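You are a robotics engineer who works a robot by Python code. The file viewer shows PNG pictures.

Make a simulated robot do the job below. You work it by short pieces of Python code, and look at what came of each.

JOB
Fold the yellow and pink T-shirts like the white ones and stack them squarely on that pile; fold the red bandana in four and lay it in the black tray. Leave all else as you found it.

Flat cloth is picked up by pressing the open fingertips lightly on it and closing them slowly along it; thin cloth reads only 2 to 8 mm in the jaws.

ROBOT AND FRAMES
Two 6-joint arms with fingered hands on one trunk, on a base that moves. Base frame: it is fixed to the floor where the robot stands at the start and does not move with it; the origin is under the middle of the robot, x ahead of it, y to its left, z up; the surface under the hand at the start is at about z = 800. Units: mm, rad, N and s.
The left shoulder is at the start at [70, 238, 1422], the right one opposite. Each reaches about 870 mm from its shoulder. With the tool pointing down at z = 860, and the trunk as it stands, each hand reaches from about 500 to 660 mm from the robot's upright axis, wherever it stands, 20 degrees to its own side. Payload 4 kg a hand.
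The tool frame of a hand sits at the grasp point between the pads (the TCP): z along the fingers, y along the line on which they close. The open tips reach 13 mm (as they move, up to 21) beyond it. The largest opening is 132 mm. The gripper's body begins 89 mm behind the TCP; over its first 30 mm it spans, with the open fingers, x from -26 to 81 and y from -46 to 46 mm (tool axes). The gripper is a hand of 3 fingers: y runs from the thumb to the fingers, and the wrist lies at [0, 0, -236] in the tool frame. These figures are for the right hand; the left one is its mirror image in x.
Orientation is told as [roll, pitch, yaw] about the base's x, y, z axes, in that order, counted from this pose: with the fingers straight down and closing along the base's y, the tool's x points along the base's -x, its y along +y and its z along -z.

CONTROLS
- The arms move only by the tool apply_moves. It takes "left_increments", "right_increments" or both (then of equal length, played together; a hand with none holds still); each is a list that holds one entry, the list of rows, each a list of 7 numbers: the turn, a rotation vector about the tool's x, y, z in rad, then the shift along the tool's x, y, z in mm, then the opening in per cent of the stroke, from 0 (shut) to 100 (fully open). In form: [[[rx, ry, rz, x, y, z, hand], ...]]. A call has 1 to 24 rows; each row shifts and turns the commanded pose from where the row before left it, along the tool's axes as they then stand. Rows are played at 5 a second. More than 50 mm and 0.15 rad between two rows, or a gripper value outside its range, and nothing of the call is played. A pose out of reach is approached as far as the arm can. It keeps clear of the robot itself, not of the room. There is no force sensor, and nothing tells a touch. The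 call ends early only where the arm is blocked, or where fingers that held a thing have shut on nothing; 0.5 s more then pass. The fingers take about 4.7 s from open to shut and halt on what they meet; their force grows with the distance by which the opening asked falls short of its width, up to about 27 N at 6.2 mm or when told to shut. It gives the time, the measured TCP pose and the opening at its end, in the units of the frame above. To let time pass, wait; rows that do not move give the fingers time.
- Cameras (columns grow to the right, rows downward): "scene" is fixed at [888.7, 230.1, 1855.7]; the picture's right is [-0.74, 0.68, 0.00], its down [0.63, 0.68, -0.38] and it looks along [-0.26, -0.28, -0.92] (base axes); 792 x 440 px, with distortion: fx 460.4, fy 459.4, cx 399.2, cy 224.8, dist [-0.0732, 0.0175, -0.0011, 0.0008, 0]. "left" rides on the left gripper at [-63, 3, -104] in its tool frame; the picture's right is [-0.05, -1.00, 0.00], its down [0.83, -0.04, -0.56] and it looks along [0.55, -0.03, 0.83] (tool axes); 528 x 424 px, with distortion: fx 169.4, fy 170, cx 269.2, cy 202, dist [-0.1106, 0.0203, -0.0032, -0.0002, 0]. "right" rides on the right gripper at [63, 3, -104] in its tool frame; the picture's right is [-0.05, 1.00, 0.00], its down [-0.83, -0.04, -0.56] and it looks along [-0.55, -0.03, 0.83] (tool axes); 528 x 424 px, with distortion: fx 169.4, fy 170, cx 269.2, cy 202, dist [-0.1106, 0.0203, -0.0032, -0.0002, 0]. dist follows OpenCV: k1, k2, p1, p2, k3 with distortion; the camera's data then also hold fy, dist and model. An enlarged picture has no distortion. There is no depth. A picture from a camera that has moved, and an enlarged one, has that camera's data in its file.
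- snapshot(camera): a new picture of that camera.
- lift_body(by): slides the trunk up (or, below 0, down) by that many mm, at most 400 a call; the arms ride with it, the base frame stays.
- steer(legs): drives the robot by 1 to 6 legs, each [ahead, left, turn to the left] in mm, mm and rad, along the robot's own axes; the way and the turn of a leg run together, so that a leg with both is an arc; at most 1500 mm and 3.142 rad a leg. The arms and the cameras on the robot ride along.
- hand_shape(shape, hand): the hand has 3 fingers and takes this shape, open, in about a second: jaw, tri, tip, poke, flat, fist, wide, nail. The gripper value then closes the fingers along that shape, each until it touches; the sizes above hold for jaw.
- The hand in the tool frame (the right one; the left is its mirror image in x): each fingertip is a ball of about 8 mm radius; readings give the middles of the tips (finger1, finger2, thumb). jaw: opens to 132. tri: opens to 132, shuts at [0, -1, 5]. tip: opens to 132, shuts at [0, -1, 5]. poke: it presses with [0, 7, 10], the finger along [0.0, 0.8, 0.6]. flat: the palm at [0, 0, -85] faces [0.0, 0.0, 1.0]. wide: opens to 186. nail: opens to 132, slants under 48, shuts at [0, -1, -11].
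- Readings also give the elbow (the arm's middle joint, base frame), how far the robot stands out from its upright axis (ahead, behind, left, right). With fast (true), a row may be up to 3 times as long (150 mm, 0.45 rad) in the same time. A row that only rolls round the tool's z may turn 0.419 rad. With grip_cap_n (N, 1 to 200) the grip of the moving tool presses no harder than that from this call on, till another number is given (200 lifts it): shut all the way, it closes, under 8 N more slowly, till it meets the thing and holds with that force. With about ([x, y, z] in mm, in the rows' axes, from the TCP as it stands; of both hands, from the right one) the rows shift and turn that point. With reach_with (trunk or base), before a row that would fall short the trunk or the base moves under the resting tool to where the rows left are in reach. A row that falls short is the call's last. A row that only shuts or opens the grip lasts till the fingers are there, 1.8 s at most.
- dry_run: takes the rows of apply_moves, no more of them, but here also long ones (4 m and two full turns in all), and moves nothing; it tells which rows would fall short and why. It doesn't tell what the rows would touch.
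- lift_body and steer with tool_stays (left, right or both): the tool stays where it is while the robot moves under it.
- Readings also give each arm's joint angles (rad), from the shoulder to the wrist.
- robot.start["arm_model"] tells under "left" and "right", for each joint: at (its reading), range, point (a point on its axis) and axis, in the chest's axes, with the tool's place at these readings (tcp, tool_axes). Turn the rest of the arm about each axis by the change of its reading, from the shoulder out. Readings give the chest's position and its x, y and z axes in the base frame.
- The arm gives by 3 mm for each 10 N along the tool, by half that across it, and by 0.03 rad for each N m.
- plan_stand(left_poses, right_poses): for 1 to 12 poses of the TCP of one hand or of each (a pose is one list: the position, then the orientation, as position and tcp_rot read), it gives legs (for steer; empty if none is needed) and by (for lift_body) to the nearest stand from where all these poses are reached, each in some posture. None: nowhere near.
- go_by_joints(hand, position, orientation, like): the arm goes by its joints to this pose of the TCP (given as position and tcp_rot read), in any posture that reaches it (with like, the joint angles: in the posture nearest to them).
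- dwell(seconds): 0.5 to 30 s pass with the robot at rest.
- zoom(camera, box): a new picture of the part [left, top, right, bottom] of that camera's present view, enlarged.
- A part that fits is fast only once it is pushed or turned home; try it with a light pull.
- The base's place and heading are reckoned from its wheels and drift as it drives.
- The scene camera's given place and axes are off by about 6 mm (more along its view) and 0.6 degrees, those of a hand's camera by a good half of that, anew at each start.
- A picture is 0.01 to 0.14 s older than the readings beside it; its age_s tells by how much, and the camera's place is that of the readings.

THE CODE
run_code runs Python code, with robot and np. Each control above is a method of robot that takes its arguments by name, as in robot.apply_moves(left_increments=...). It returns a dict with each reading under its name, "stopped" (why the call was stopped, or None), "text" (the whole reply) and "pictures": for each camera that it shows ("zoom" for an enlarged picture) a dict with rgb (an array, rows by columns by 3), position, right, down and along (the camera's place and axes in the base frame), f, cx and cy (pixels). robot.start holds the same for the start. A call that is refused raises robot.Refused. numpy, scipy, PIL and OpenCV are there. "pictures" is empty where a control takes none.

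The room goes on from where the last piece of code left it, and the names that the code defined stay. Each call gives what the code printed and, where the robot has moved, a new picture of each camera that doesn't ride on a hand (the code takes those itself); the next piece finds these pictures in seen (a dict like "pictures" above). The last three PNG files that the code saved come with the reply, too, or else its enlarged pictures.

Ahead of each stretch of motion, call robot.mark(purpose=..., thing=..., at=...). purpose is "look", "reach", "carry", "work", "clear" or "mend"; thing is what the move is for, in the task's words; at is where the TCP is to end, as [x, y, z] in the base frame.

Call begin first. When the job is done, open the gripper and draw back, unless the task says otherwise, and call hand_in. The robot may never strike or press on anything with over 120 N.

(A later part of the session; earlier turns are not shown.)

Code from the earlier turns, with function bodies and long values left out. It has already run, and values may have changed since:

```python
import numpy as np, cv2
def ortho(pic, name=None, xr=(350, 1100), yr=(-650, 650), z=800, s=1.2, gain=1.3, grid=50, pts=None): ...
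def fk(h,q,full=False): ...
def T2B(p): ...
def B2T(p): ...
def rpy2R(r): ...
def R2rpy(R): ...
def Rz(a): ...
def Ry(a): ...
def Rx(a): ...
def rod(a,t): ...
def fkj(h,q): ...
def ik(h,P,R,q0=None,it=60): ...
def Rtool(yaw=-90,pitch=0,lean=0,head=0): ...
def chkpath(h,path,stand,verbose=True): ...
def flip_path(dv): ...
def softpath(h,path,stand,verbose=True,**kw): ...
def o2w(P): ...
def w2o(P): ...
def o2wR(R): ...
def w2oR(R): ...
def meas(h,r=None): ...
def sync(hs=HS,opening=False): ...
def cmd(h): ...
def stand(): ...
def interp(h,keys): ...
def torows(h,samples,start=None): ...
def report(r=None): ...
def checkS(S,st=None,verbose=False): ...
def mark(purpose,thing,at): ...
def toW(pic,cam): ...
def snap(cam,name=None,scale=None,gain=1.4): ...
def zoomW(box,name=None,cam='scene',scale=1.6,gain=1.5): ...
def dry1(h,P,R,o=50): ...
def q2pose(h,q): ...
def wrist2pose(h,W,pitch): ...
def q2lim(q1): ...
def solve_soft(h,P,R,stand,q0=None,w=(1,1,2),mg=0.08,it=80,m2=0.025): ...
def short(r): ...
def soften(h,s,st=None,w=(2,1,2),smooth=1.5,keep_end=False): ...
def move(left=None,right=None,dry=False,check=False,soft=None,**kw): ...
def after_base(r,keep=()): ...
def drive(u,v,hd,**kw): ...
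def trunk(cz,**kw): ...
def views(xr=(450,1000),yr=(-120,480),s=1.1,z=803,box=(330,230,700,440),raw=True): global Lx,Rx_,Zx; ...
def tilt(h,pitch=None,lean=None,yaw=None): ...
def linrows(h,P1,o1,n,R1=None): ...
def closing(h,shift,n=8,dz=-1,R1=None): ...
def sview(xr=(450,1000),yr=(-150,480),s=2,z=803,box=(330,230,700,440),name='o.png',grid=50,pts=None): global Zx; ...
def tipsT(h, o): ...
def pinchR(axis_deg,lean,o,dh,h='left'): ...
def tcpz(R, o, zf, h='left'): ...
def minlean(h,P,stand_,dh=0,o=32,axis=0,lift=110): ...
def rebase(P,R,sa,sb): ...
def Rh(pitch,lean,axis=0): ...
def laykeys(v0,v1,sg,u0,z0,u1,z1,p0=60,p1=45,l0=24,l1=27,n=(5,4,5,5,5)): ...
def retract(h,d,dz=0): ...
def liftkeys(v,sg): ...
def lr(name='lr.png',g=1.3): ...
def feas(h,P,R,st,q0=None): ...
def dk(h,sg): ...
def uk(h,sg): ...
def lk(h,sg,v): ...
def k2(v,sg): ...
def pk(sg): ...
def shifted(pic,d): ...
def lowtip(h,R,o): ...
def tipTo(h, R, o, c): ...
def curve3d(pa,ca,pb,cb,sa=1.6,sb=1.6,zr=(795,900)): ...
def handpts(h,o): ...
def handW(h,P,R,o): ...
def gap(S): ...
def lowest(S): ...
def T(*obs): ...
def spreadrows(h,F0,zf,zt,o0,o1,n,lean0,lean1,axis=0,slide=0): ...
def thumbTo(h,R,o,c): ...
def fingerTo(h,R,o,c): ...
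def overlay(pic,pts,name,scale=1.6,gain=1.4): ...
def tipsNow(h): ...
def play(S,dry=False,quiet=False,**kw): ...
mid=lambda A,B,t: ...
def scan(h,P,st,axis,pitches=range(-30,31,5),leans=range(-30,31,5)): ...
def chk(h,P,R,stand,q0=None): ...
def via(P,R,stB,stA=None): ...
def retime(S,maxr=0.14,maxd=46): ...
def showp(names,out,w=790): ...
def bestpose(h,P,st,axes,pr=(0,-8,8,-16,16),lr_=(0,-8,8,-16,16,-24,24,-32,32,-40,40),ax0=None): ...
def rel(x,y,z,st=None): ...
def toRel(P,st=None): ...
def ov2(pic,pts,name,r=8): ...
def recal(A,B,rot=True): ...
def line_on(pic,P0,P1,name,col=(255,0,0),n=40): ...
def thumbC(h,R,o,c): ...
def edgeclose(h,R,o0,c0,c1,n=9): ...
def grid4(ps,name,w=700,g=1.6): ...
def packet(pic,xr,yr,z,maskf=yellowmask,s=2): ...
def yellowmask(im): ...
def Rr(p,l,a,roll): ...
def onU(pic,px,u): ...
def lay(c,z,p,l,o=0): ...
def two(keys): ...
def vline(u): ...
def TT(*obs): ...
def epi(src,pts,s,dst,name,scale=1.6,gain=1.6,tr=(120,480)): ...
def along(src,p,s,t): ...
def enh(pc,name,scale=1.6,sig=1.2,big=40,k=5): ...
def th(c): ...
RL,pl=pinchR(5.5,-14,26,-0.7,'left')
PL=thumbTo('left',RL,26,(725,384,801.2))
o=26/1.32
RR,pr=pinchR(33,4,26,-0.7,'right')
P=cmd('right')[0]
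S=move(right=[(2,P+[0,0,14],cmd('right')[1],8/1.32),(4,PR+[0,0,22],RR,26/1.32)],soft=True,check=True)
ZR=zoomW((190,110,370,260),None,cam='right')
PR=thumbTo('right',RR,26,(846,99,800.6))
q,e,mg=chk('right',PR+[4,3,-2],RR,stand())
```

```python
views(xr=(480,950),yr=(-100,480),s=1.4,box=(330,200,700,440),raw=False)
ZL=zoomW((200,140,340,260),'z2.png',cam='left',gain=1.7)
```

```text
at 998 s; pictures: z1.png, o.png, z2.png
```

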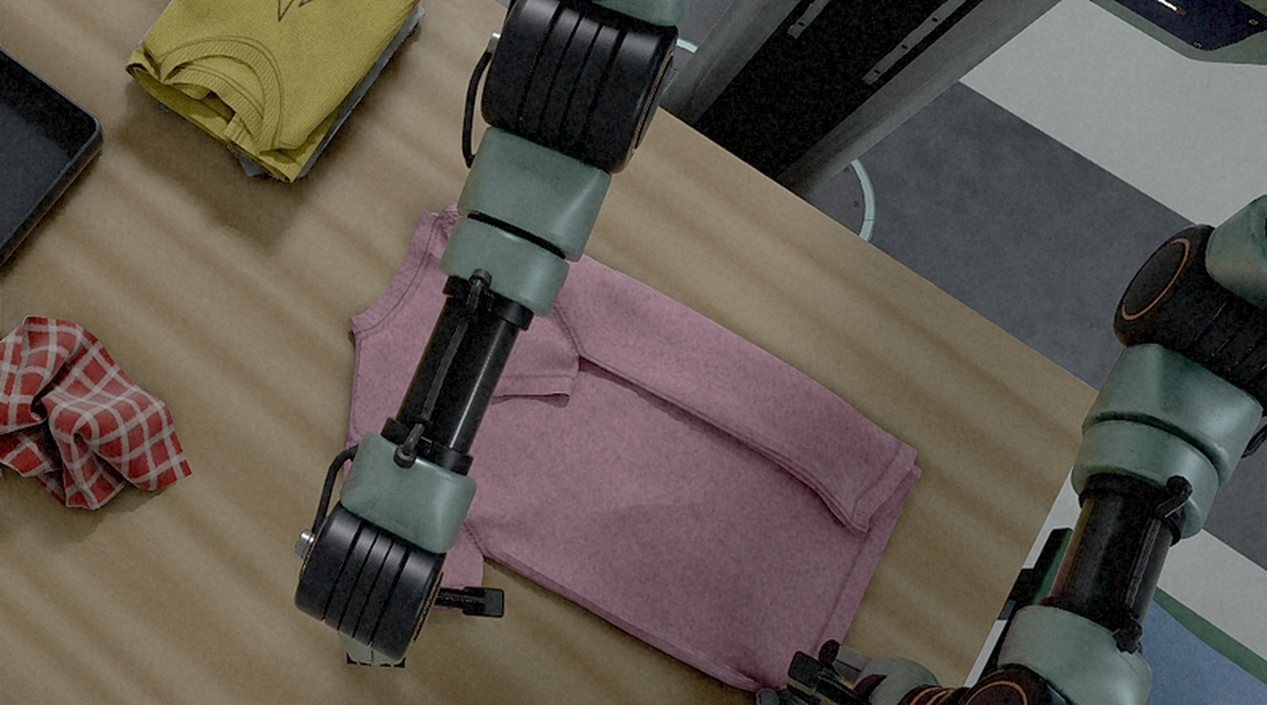

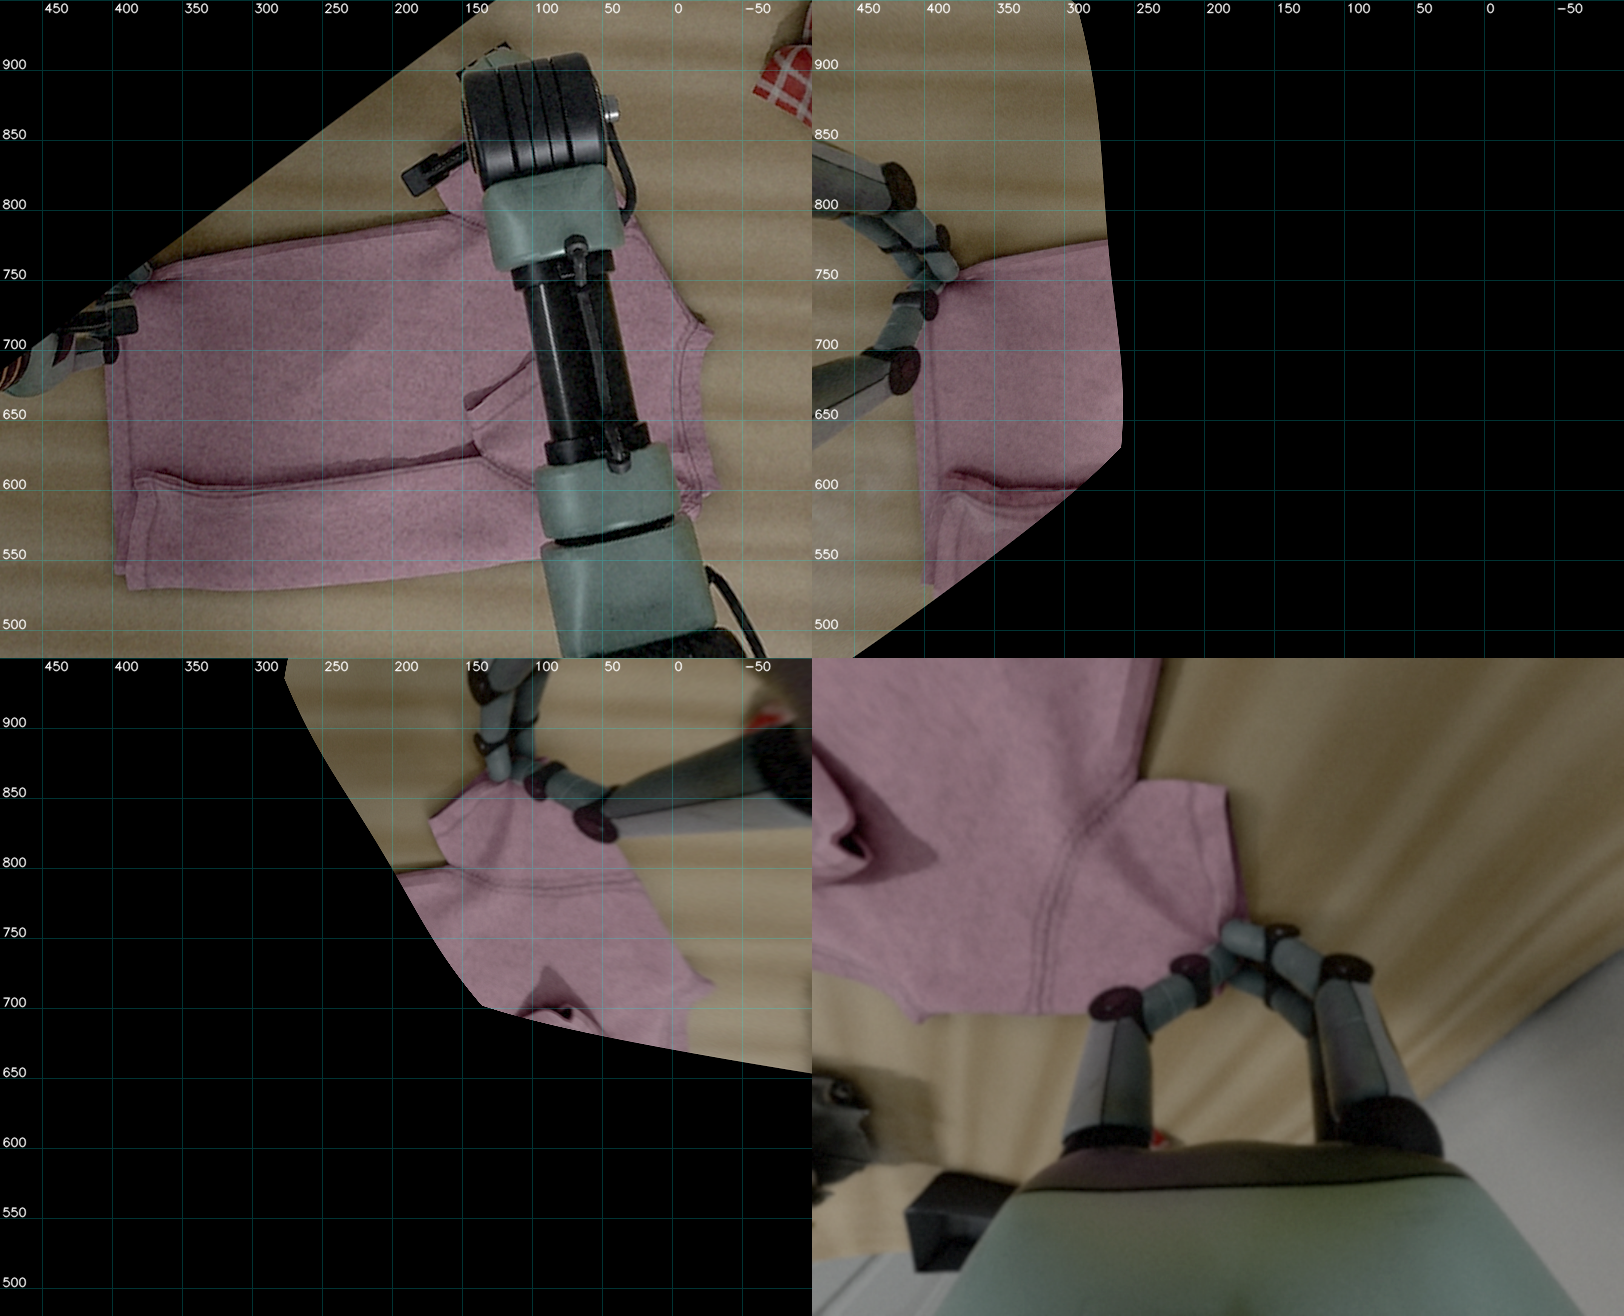

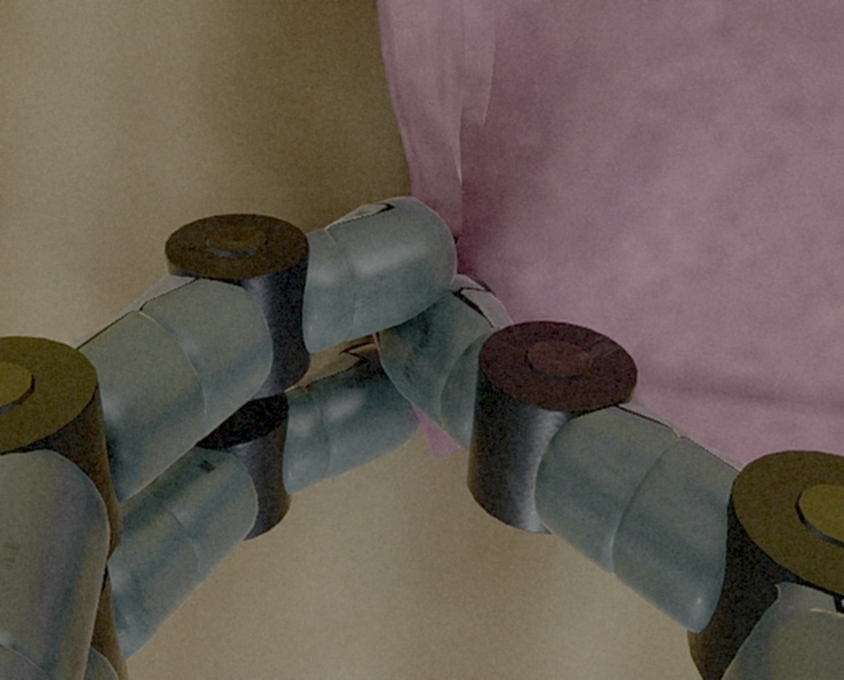

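```python
mark('work','pink T-shirt',(730,96,948))
Rr_=[(4,(852,111,870),Rh(12,10,28),0),(4,(801,105,924),Rh(22,15,24),0),(4,(731,96,949),Rh(32,18,21),0)]
L=[(4,(747,388,836),Rh(13,-16,6),0),(4,(728,386,852),Rh(22,-19,7),0),(4,(702,382,861),Rh(32,-22,7),0)]
S=move(left=L,right=Rr_,soft=True,check=True)
print(gap(S),lowest(S))
play(S)
views(xr=(480,950),yr=(-100,480),s=1.2,box=(330,200,700,440),raw=False);lr()
```

```text
left rows 12 max step 8.5 0.056 max dq 0.07 margin (np.float64(0.22), 0, [0.15, 0.06, 0.0, 1.61, 0.29, -1.63, 0.12])
right rows 12 max step 22.9 0.073 max dq 0.18 margin (np.float64(0.03), 7, [0.33, -0.13, 0.0, 1.63, 0.37, -1.74, -0.36])
[178, 186, 194, 203, 210, 217, 223, 227, 231, 234, 233, 233] {'left': [804, 810, 816, 821, 825, 829, 832, 835, 838, 840, 842, 843], 'right': [808, 823, 839, 855, 869, 884, 897, 907, 915, 922, 928, 931]}
l [701.6 383.  859.7] err [-0.4  1.  -1.3] rot [-0.  0.  0.] open 0.0 tips [[-12.1, 2.9, 2.8], [12.1, 5.6, 4.1], [0.1, -4.8, 1.7]]
r [731.3  95.2 948.5] err [ 0.3 -0.8 -0.5] rot [ 0. -0. -0.] open 4.1 tips [[12.6, 3.3, 1.9], [-11.4, 5.3, 3.1], [-0.5, -4.1, 1.4]]
stand [ 255.9  186.8   -0.1 1323.9] t 1001.1 stopped None
at 1001 s; pictures: scene, z1.png, o.png, lr.png
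```

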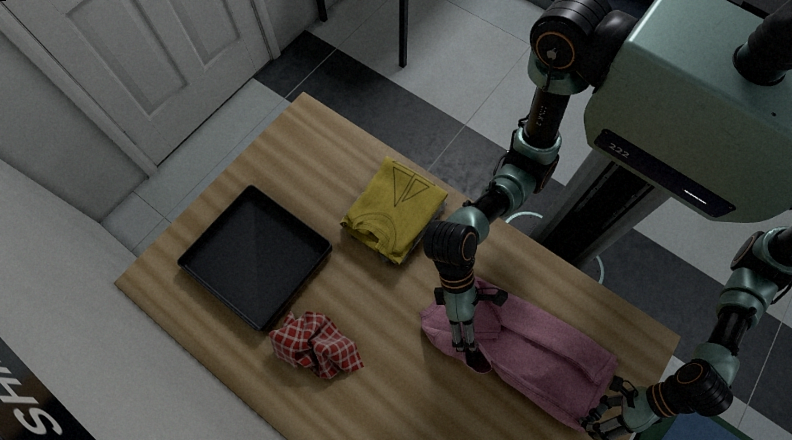

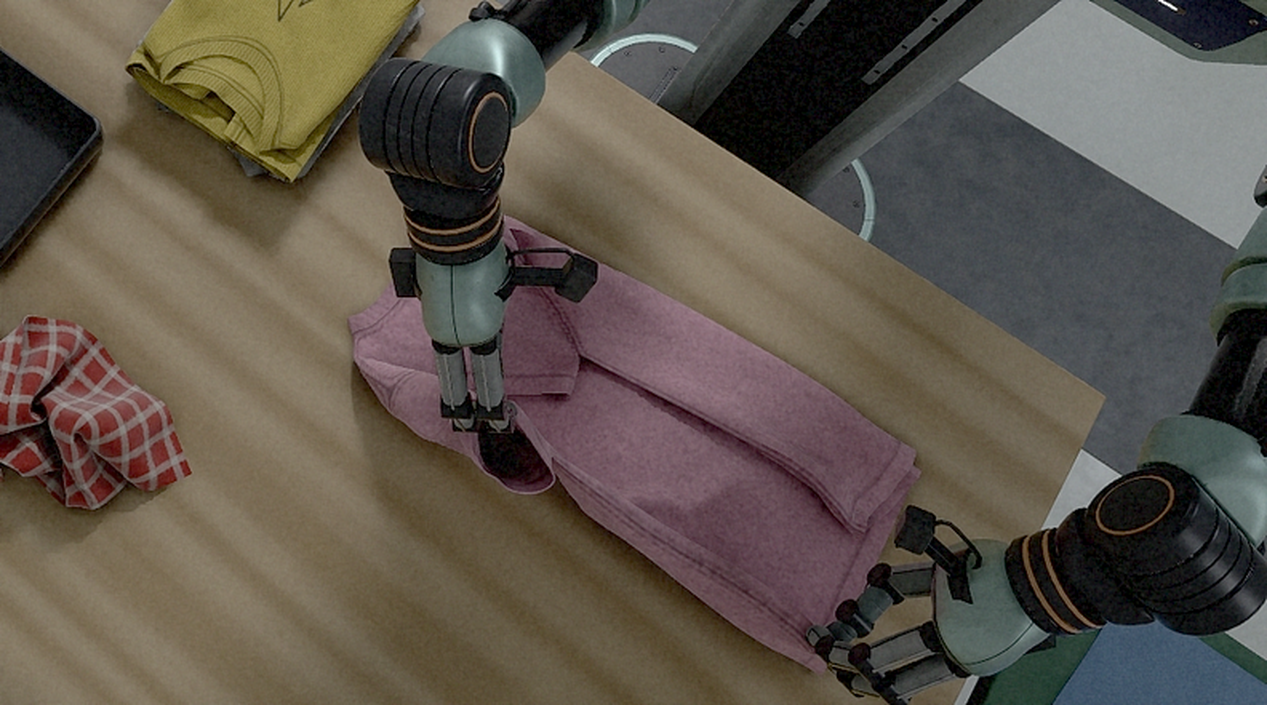

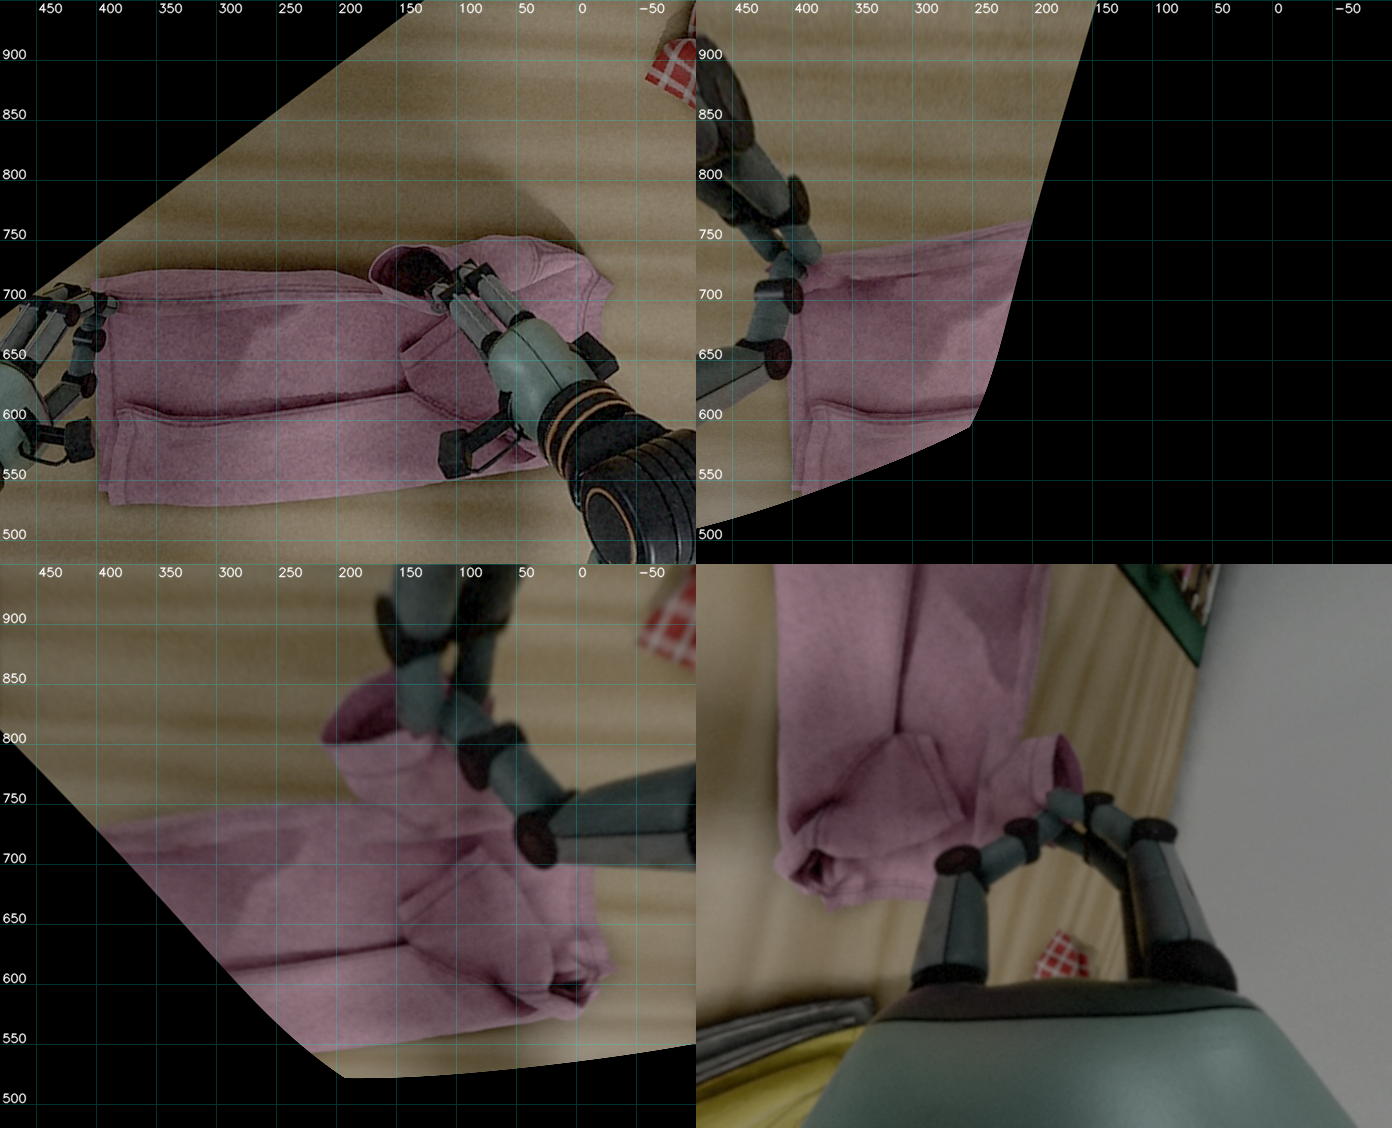

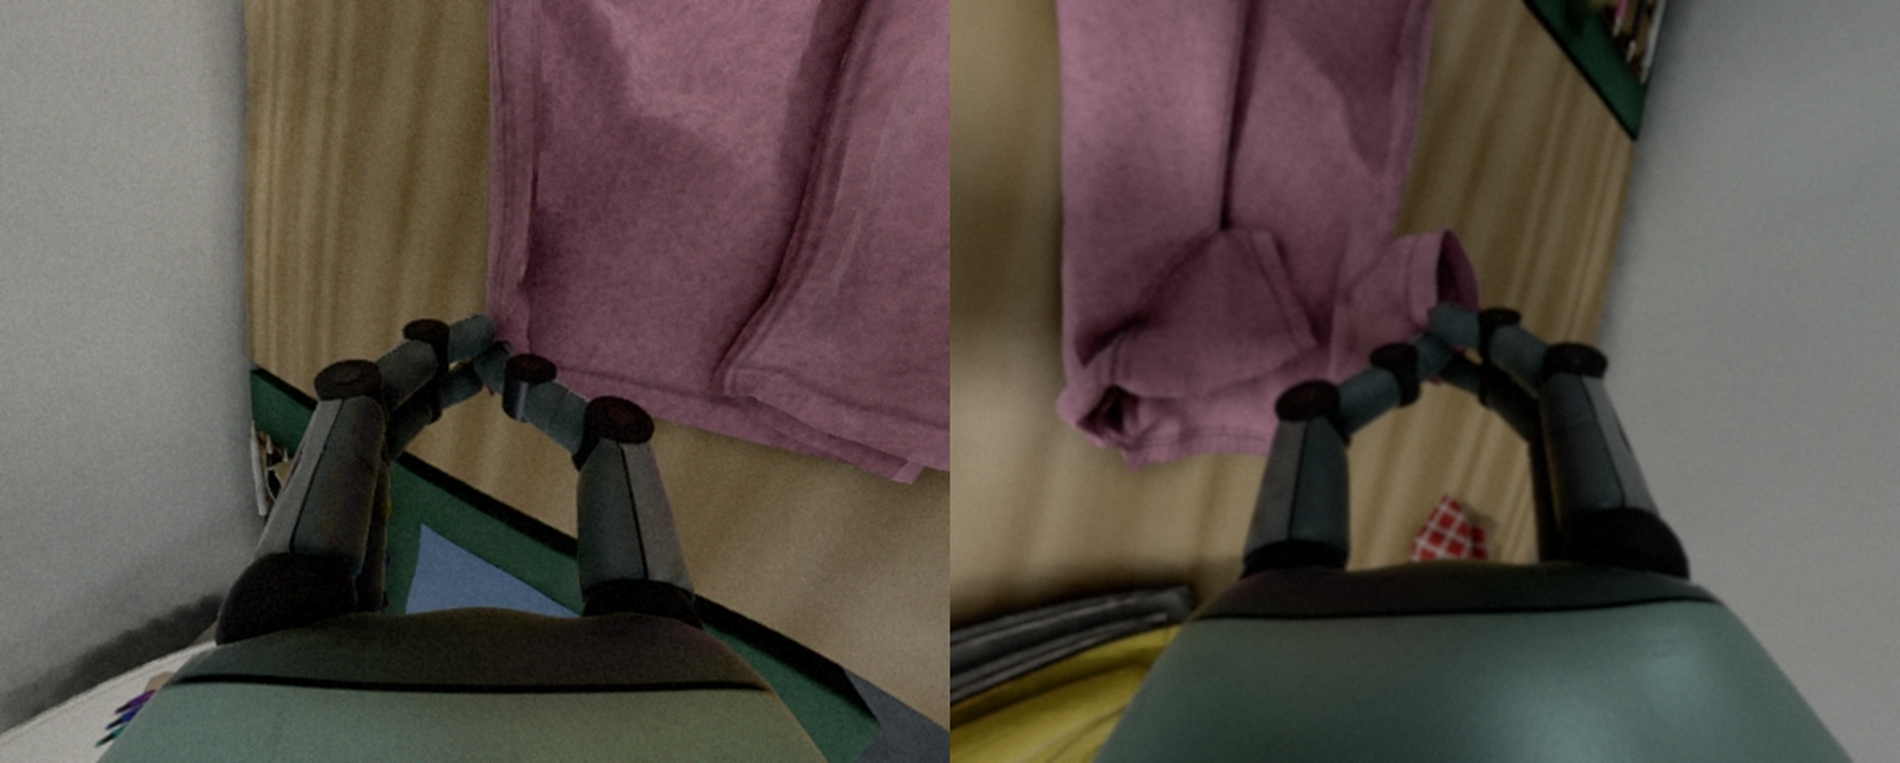

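```python
Rr_=[(4,(652,87,938),Rh(41,21,19),0),(4,(598,81,886),Rh(49,24,17),0),(3,(581,80,840),Rh(54,26,16),0)]
L=[(4,(670,379,857),Rh(41,-24,7),0),(4,(649,376,841),Rh(49,-26,7),0),(3,(641,375,829),Rh(54,-26,7),0)]
S=move(left=L,right=Rr_,soft=True,check=True)
print(gap(S),lowest(S))
play(S,dry=True)
```

```text
left rows 11 max step 9.7 0.048 max dq 0.1 margin (np.float64(0.31), 10, [-0.65, 0.15, 0.0, 2.0, 0.85, -0.46, -0.55])
right rows 11 max step 24.0 0.047 max dq 0.12 margin (np.float64(0.04), 1, [-0.14, -0.12, 0.0, 2.19, 0.45, -1.61, -0.39])
[233, 232, 232, 232, 232, 233, 235, 236, 237, 238, 239] {'left': [842, 841, 840, 838, 835, 831, 826, 822, 816, 810, 807], 'right': [929, 927, 923, 919, 911, 898, 882, 867, 849, 830, 818]}
DRY: ['every row is in reach']
at 1002 s; pictures: scene
```

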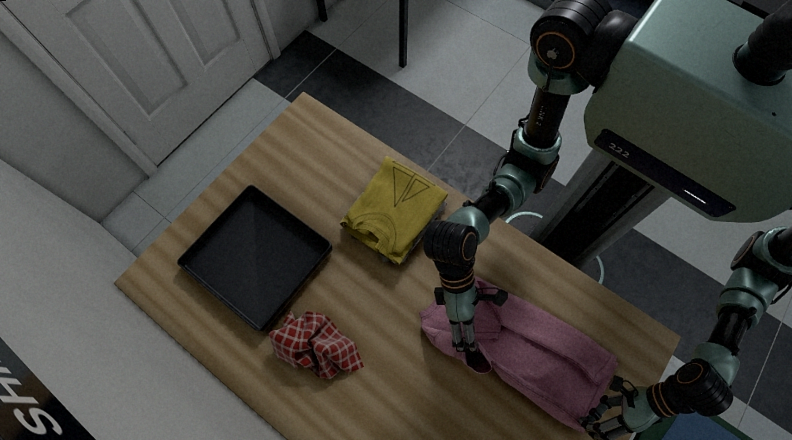

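```python
mark('work','pink T-shirt',(581,80,841))
Rr_=[(4,(652,87,938),Rh(41,21,19),0),(4,(598,81,886),Rh(49,24,17),0),(3,(581,80,842),Rh(54,26,16),0)]
L=[(4,(670,379,858),Rh(41,-24,7),0),(4,(649,376,843),Rh(49,-26,7),0),(3,(641,375,832),Rh(54,-26,7),0)]
move(left=L,right=Rr_,soft=True)
views(xr=(480,850),yr=(-100,480),s=1.4,z=810,box=(380,230,660,440),raw=False)
```

```text
left rows 11 max step 9.7 0.048 max dq 0.09 margin (np.float64(0.31), 10, [-0.65, 0.15, 0.0, 2.01, 0.83, -0.47, -0.54])
right rows 11 max step 24.0 0.047 max dq 0.12 margin (np.float64(0.04), 1, [-0.14, -0.12, 0.0, 2.19, 0.45, -1.61, -0.39])
l [640.4 375.4 831.1] err [-0.6  0.4 -0.9] rot [ 0.    0.01 -0.  ] open 0.0 tips [[-12.1, 2.9, 2.8], [12.1, 5.6, 4.1], [0.1, -4.8, 1.7]]
r [580.9  79.3 841.7] err [-0.1 -0.7 -0.3] rot [ 0.   -0.   -0.01] open 3.8 tips [[12.6, 3.3, 1.9], [-11.4, 5.3, 3.1], [0.1, -4.5, 0.3]]
stand [ 255.9  186.8   -0.1 1324. ] t 1004.2 stopped None
at 1004 s; pictures: scene, z1.png, o.png
```

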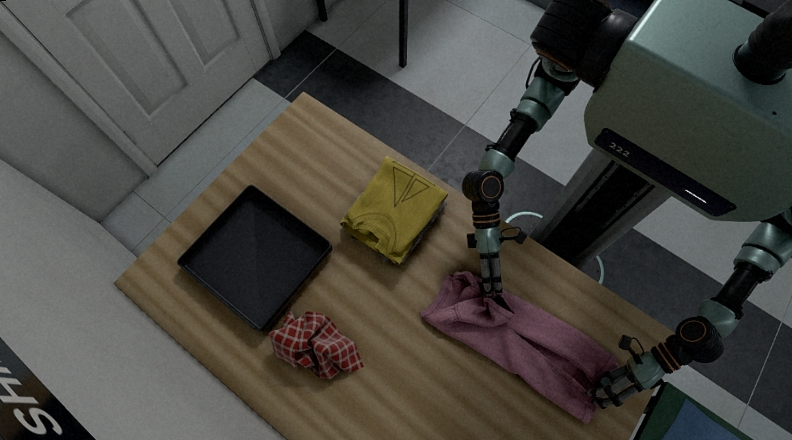

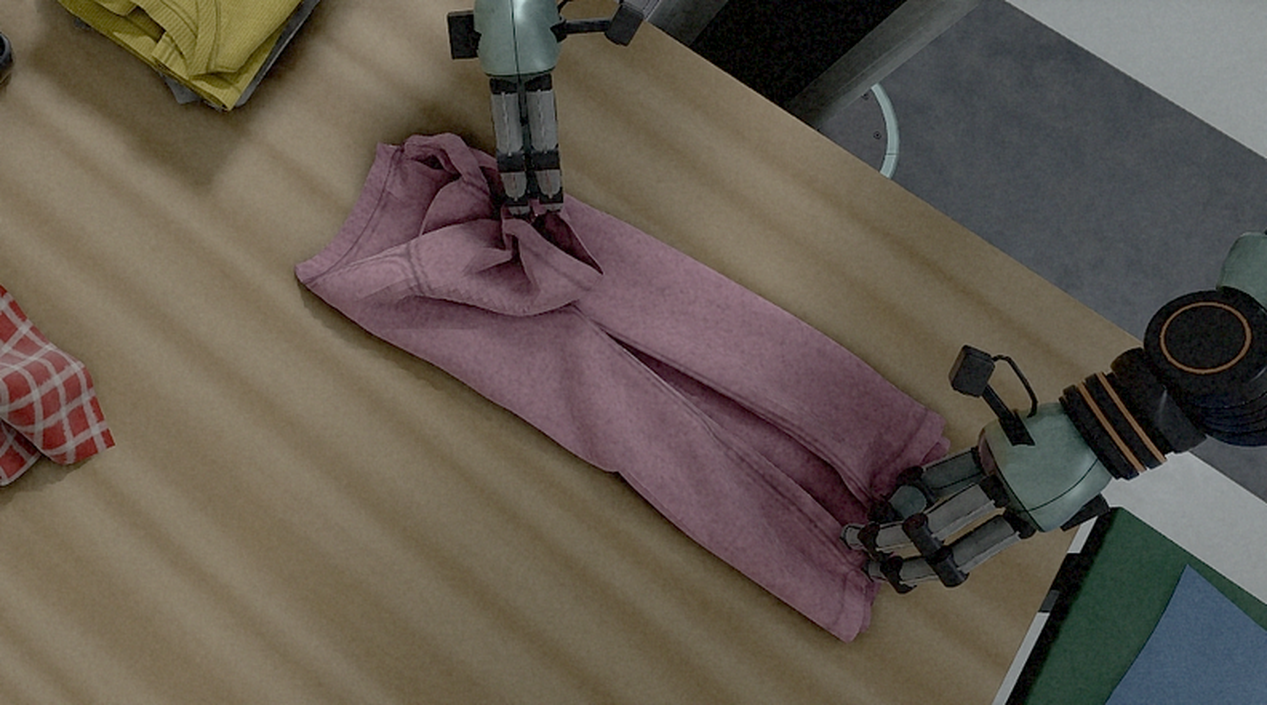

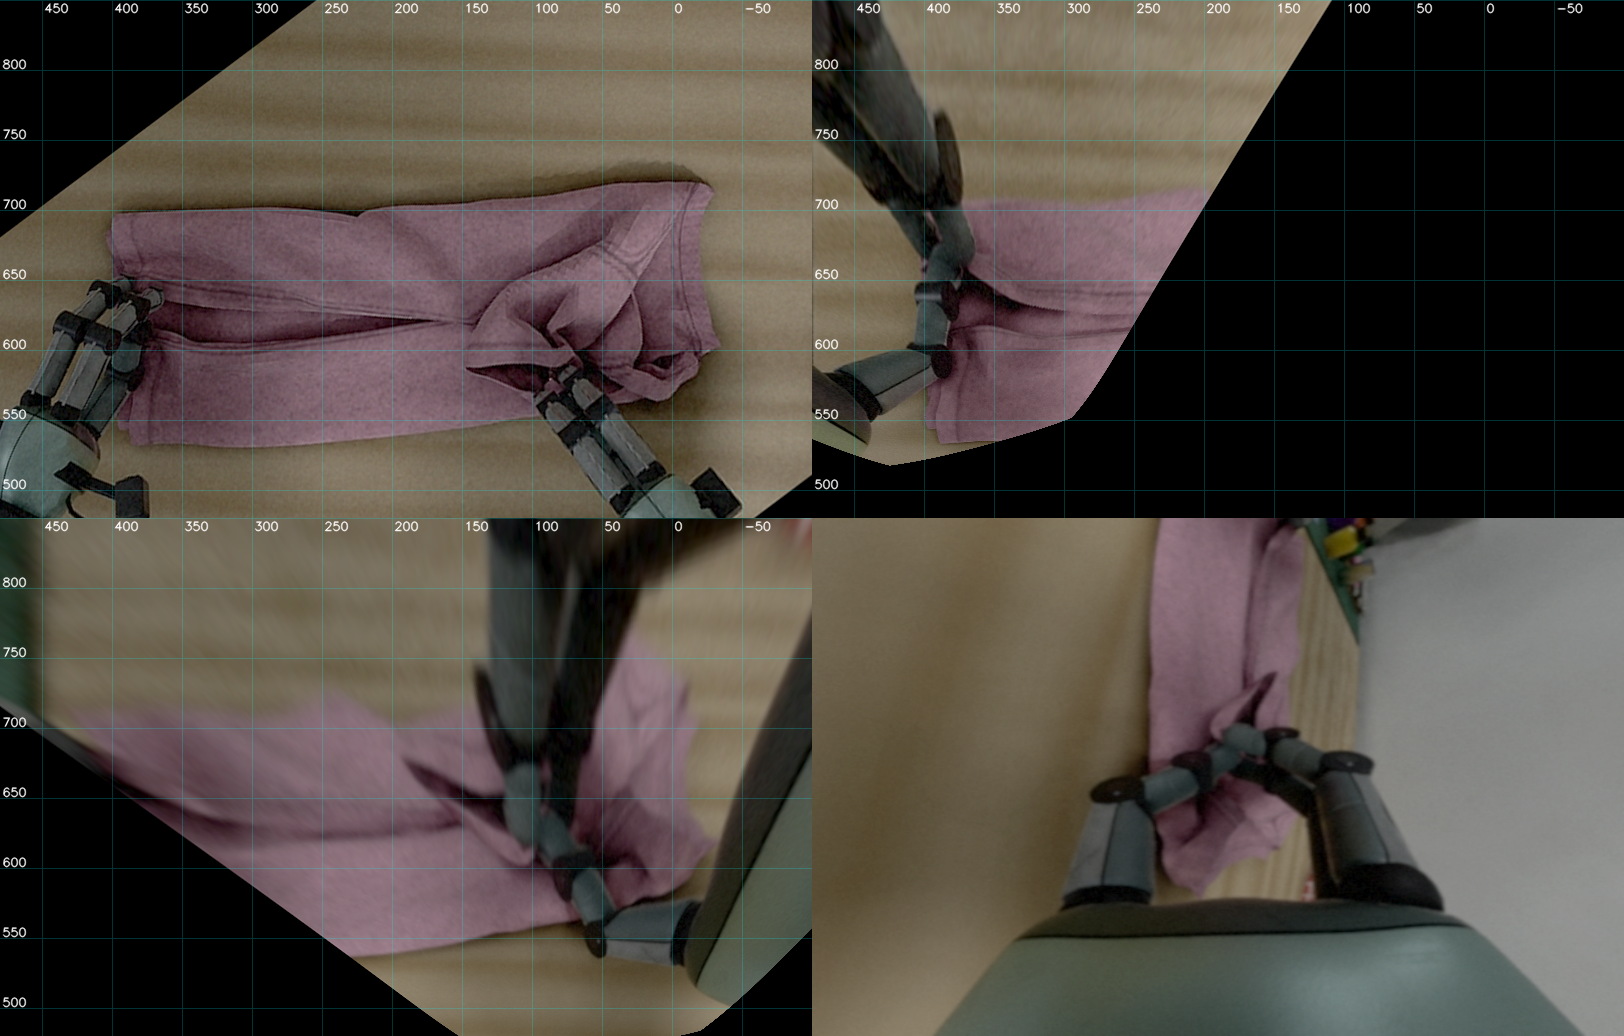

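```python
mark('mend','pink T-shirt',(608,83,843))
Rr_=[(3,(622,84,893),Rh(48,24,17),0),(3,(682,90,932),Rh(40,21,19),0),(3,(735,97,946),Rh(33,18,21),0)]
L=[(3,(656,377,845),Rh(48,-26,7),0),(3,(680,380,857),Rh(40,-24,7),0),(3,(703,382,861),Rh(33,-22,7),0)]
move(left=L,right=Rr_,soft=True)
Za=zoomW((380,230,660,440),None)
Rr_=[(4,(668,89,928),Rh(42,21,19),0),(4,(624,85,880),Rh(50,24,17),0),(3,(612,84,843),Rh(54,26,16),0)]
L=[(4,(675,379,857),Rh(42,-24,7),0),(4,(656,377,843),Rh(50,-26,7),0),(3,(648,376,832),Rh(54,-26,7),0)]
a=ortho(Za,'a.png',xr=(480,850),yr=(-100,480),z=810,s=2,gain=1.6)
```

```text
left rows 9 max step 9.6 0.051 max dq 0.11 margin (np.float64(0.32), 0, [-0.64, 0.16, 0.0, 2.02, 0.78, -0.51, -0.46])
right rows 9 max step 25.4 0.05 max dq 0.14 margin (np.float64(0.03), 7, [-0.04, -0.13, 0.0, 2.1, 0.43, -1.63, -0.39])
l [703.4 382.5 859.1] err [ 0.4  0.5 -1.9] rot [-0.    0.01 -0.  ] open 0.0 tips [[-12.1, 2.9, 2.8], [12.1, 5.6, 4.1], [0.1, -4.8, 1.7]]
r [735.2  96.2 945.4] err [ 0.2 -0.8 -0.6] rot [0.   0.01 0.  ] open 3.8 tips [[12.6, 3.3, 1.9], [-12.5, 5.2, 3.8], [0.1, -4.5, 0.3]]
stand [ 255.9  186.8   -0.1 1323.9] t 1006.7 stopped None
at 1007 s; pictures: scene, a.png
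```

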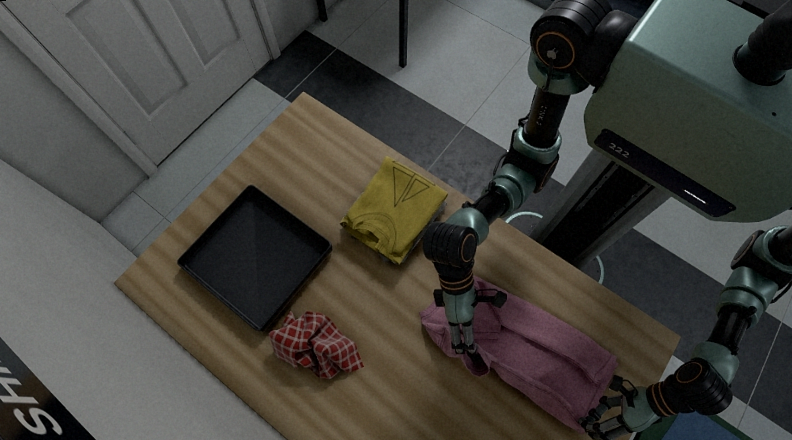

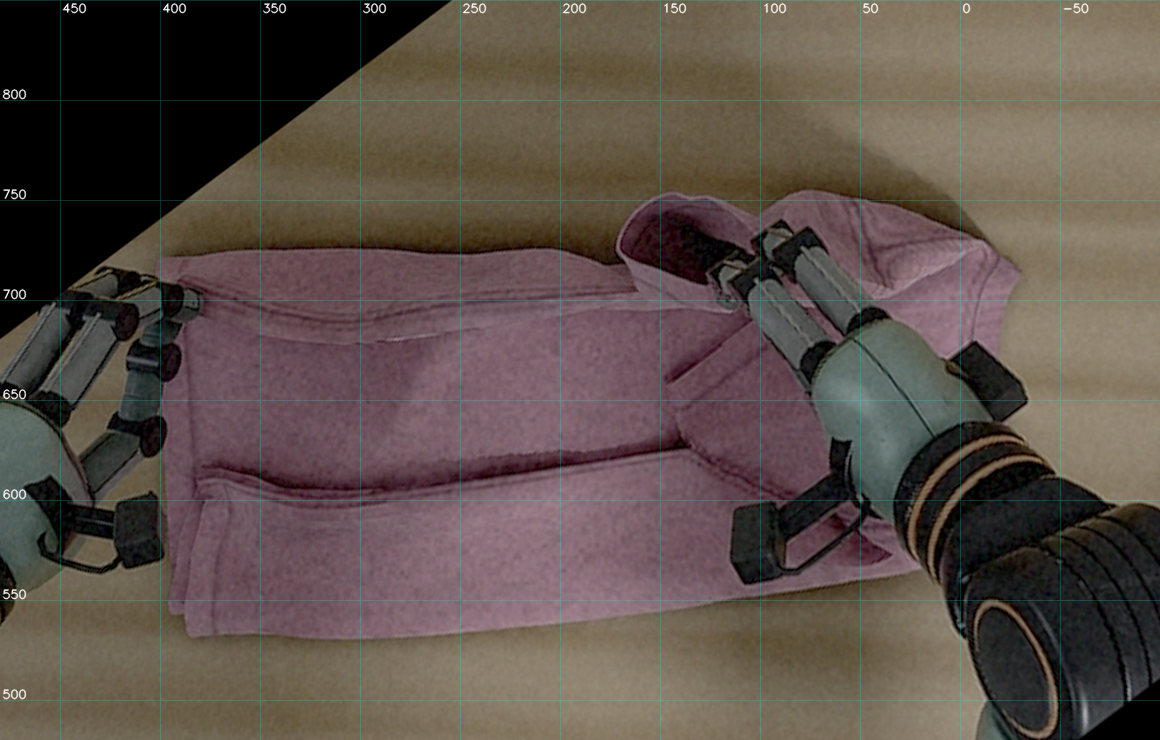

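```python
mark('work','pink T-shirt',(610,87,841))
Rr_=[(4,(672,91,923),Rh(42,21,19),0),(4,(626,88,878),Rh(50,24,17),0),(3,(610,87,841),Rh(54,26,16),0)]
L=[(4,(675,380,857),Rh(42,-24,7),0),(4,(656,378,843),Rh(50,-26,7),0),(3,(648,377,832),Rh(54,-26,7),0)]
move(left=L,right=Rr_,soft=True)
Zx=zoomW((380,230,660,440),'z1.png')
a=ortho(Zx,'a.png',xr=(480,850),yr=(-100,480),z=810,s=2,gain=1.6)
```

```text
left rows 11 max step 8.5 0.048 max dq 0.09 margin (np.float64(0.32), 10, [-0.63, 0.16, 0.0, 2.0, 0.83, -0.47, -0.52])
right rows 11 max step 20.1 0.047 max dq 0.1 margin (np.float64(0.04), 1, [-0.13, -0.12, 0.0, 2.14, 0.46, -1.56, -0.41])
l [647.6 376.9 830.5] err [-0.4 -0.1 -1.5] rot [-0.    0.01  0.  ] open 0.0 tips [[-12.1, 2.9, 2.8], [12.1, 5.6, 4.1], [0.1, -4.8, 1.7]]
r [610.1  86.8 841.1] err [ 0.1 -0.2  0.1] rot [ 0.  0. -0.] open 3.8 tips [[12.6, 3.3, 1.9], [-12.5, 5.2, 3.8], [0.1, -4.5, 0.3]]
stand [ 255.9  186.8   -0.1 1323.9] t 1010.2 stopped None
at 1010 s; pictures: scene, z1.png, a.png
```

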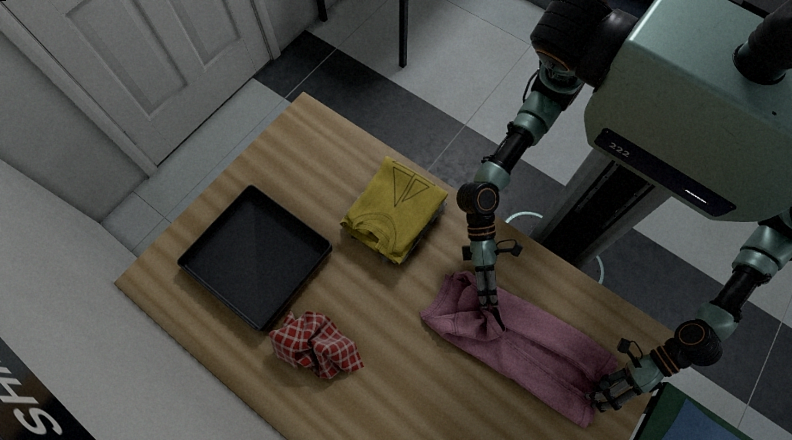

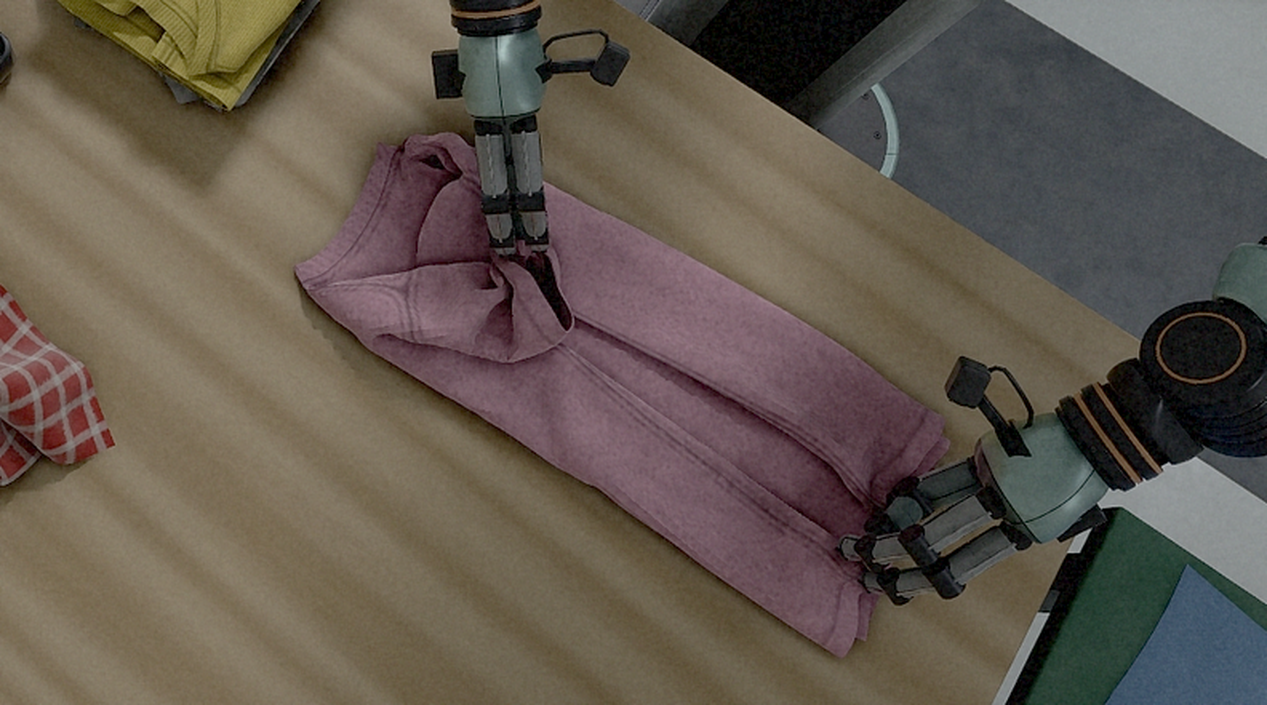

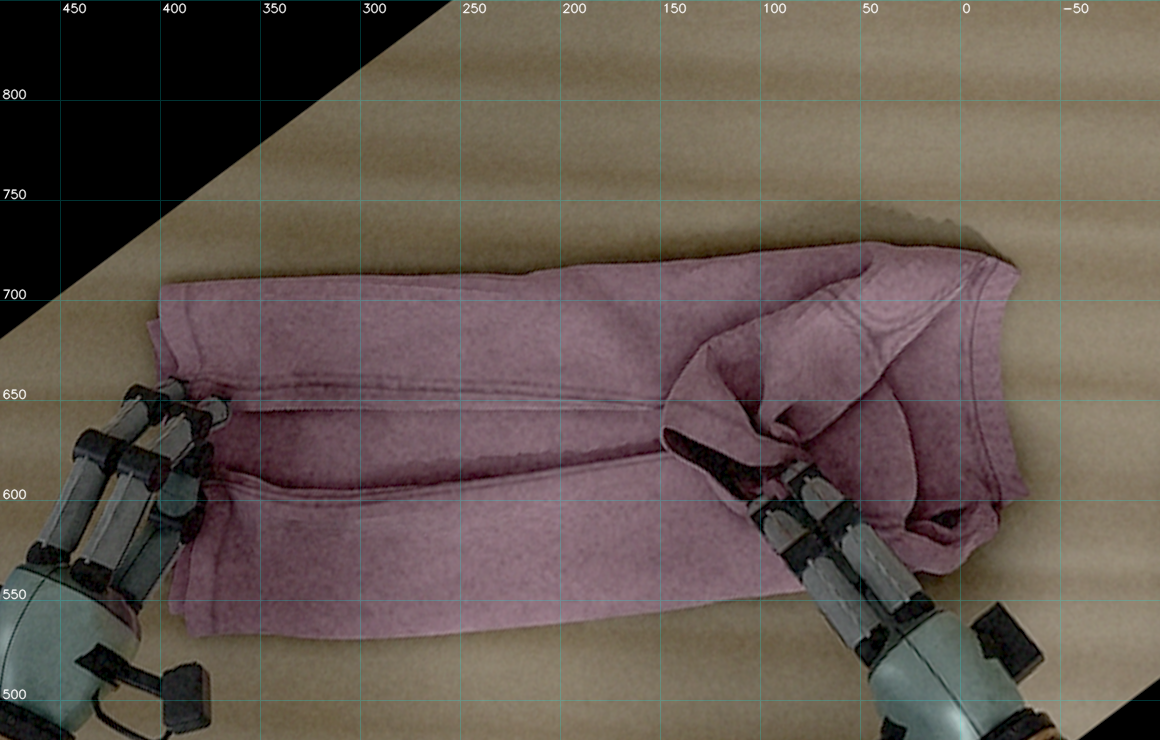

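```python
mark('clear','pink T-shirt',(540,60,890))
RrE=Rh(54,26,16); RlE=Rh(54,-26,7)
Rr_=[(3,(594,82,840),RrE,0),(3,(586,80,844),Rh(50,26,16),22/1.32),(3,(556,72,852),Rh(48,26,14),24/1.32),(4,(530,20,900),Rh(40,24,8),24/1.32)]
L=[(3,(645,377,832),RlE,0),(3,(639,377,836),Rh(50,-26,7),22/1.32),(3,(614,376,846),Rh(46,-26,7),24/1.32),(4,(590,370,900),Rh(32,-20,-5),40/1.32)]
S=move(left=L,right=Rr_,soft=True,check=True)
print(gap(S),lowest(S))
play(S)
Zx=zoomW((380,230,660,440),'z1.png')
a=ortho(Zx,'a.png',xr=(480,850),yr=(-100,480),z=810,s=2,gain=1.6)
```

```text
left rows 13 max step 18.6 0.093 max dq 0.17 margin (np.float64(0.11), 12, [-0.63, 0.35, 0.0, 2.41, 0.56, -1.15, 0.04])
right rows 13 max step 23.6 0.057 max dq 0.21 margin (np.float64(0.1), 12, [-0.93, 0.53, 0.0, 2.41, 0.78, -0.7, -0.17])
[239, 240, 241, 241, 241, 242, 243, 246, 250, 260, 277, 292, 302] {'left': [810, 810, 810, 811, 811, 810, 813, 816, 820, 830, 847, 864, 873], 'right': [819, 818, 818, 819, 819, 818, 820, 823, 826, 835, 851, 866, 876]}
l [589.6 369.2 899.4] err [-0.4 -0.8 -0.6] rot [-0.  0.  0.] open 38.1 tips [[-12.0, 28.2, 6.7], [12.2, 28.0, 4.9], [-0.4, -29.0, 3.6]]
r [530.7  19.2 899.7] err [ 0.7 -0.8 -0.3] rot [0. 0. 0.] open 23.2 tips [[11.5, 19.7, 5.0], [-12.6, 19.9, 5.6], [-0.1, -20.8, 3.9]]
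stand [ 256.   186.8   -0.1 1323.9] t 1013.7 stopped None
at 1014 s; pictures: scene, z1.png, a.png
```

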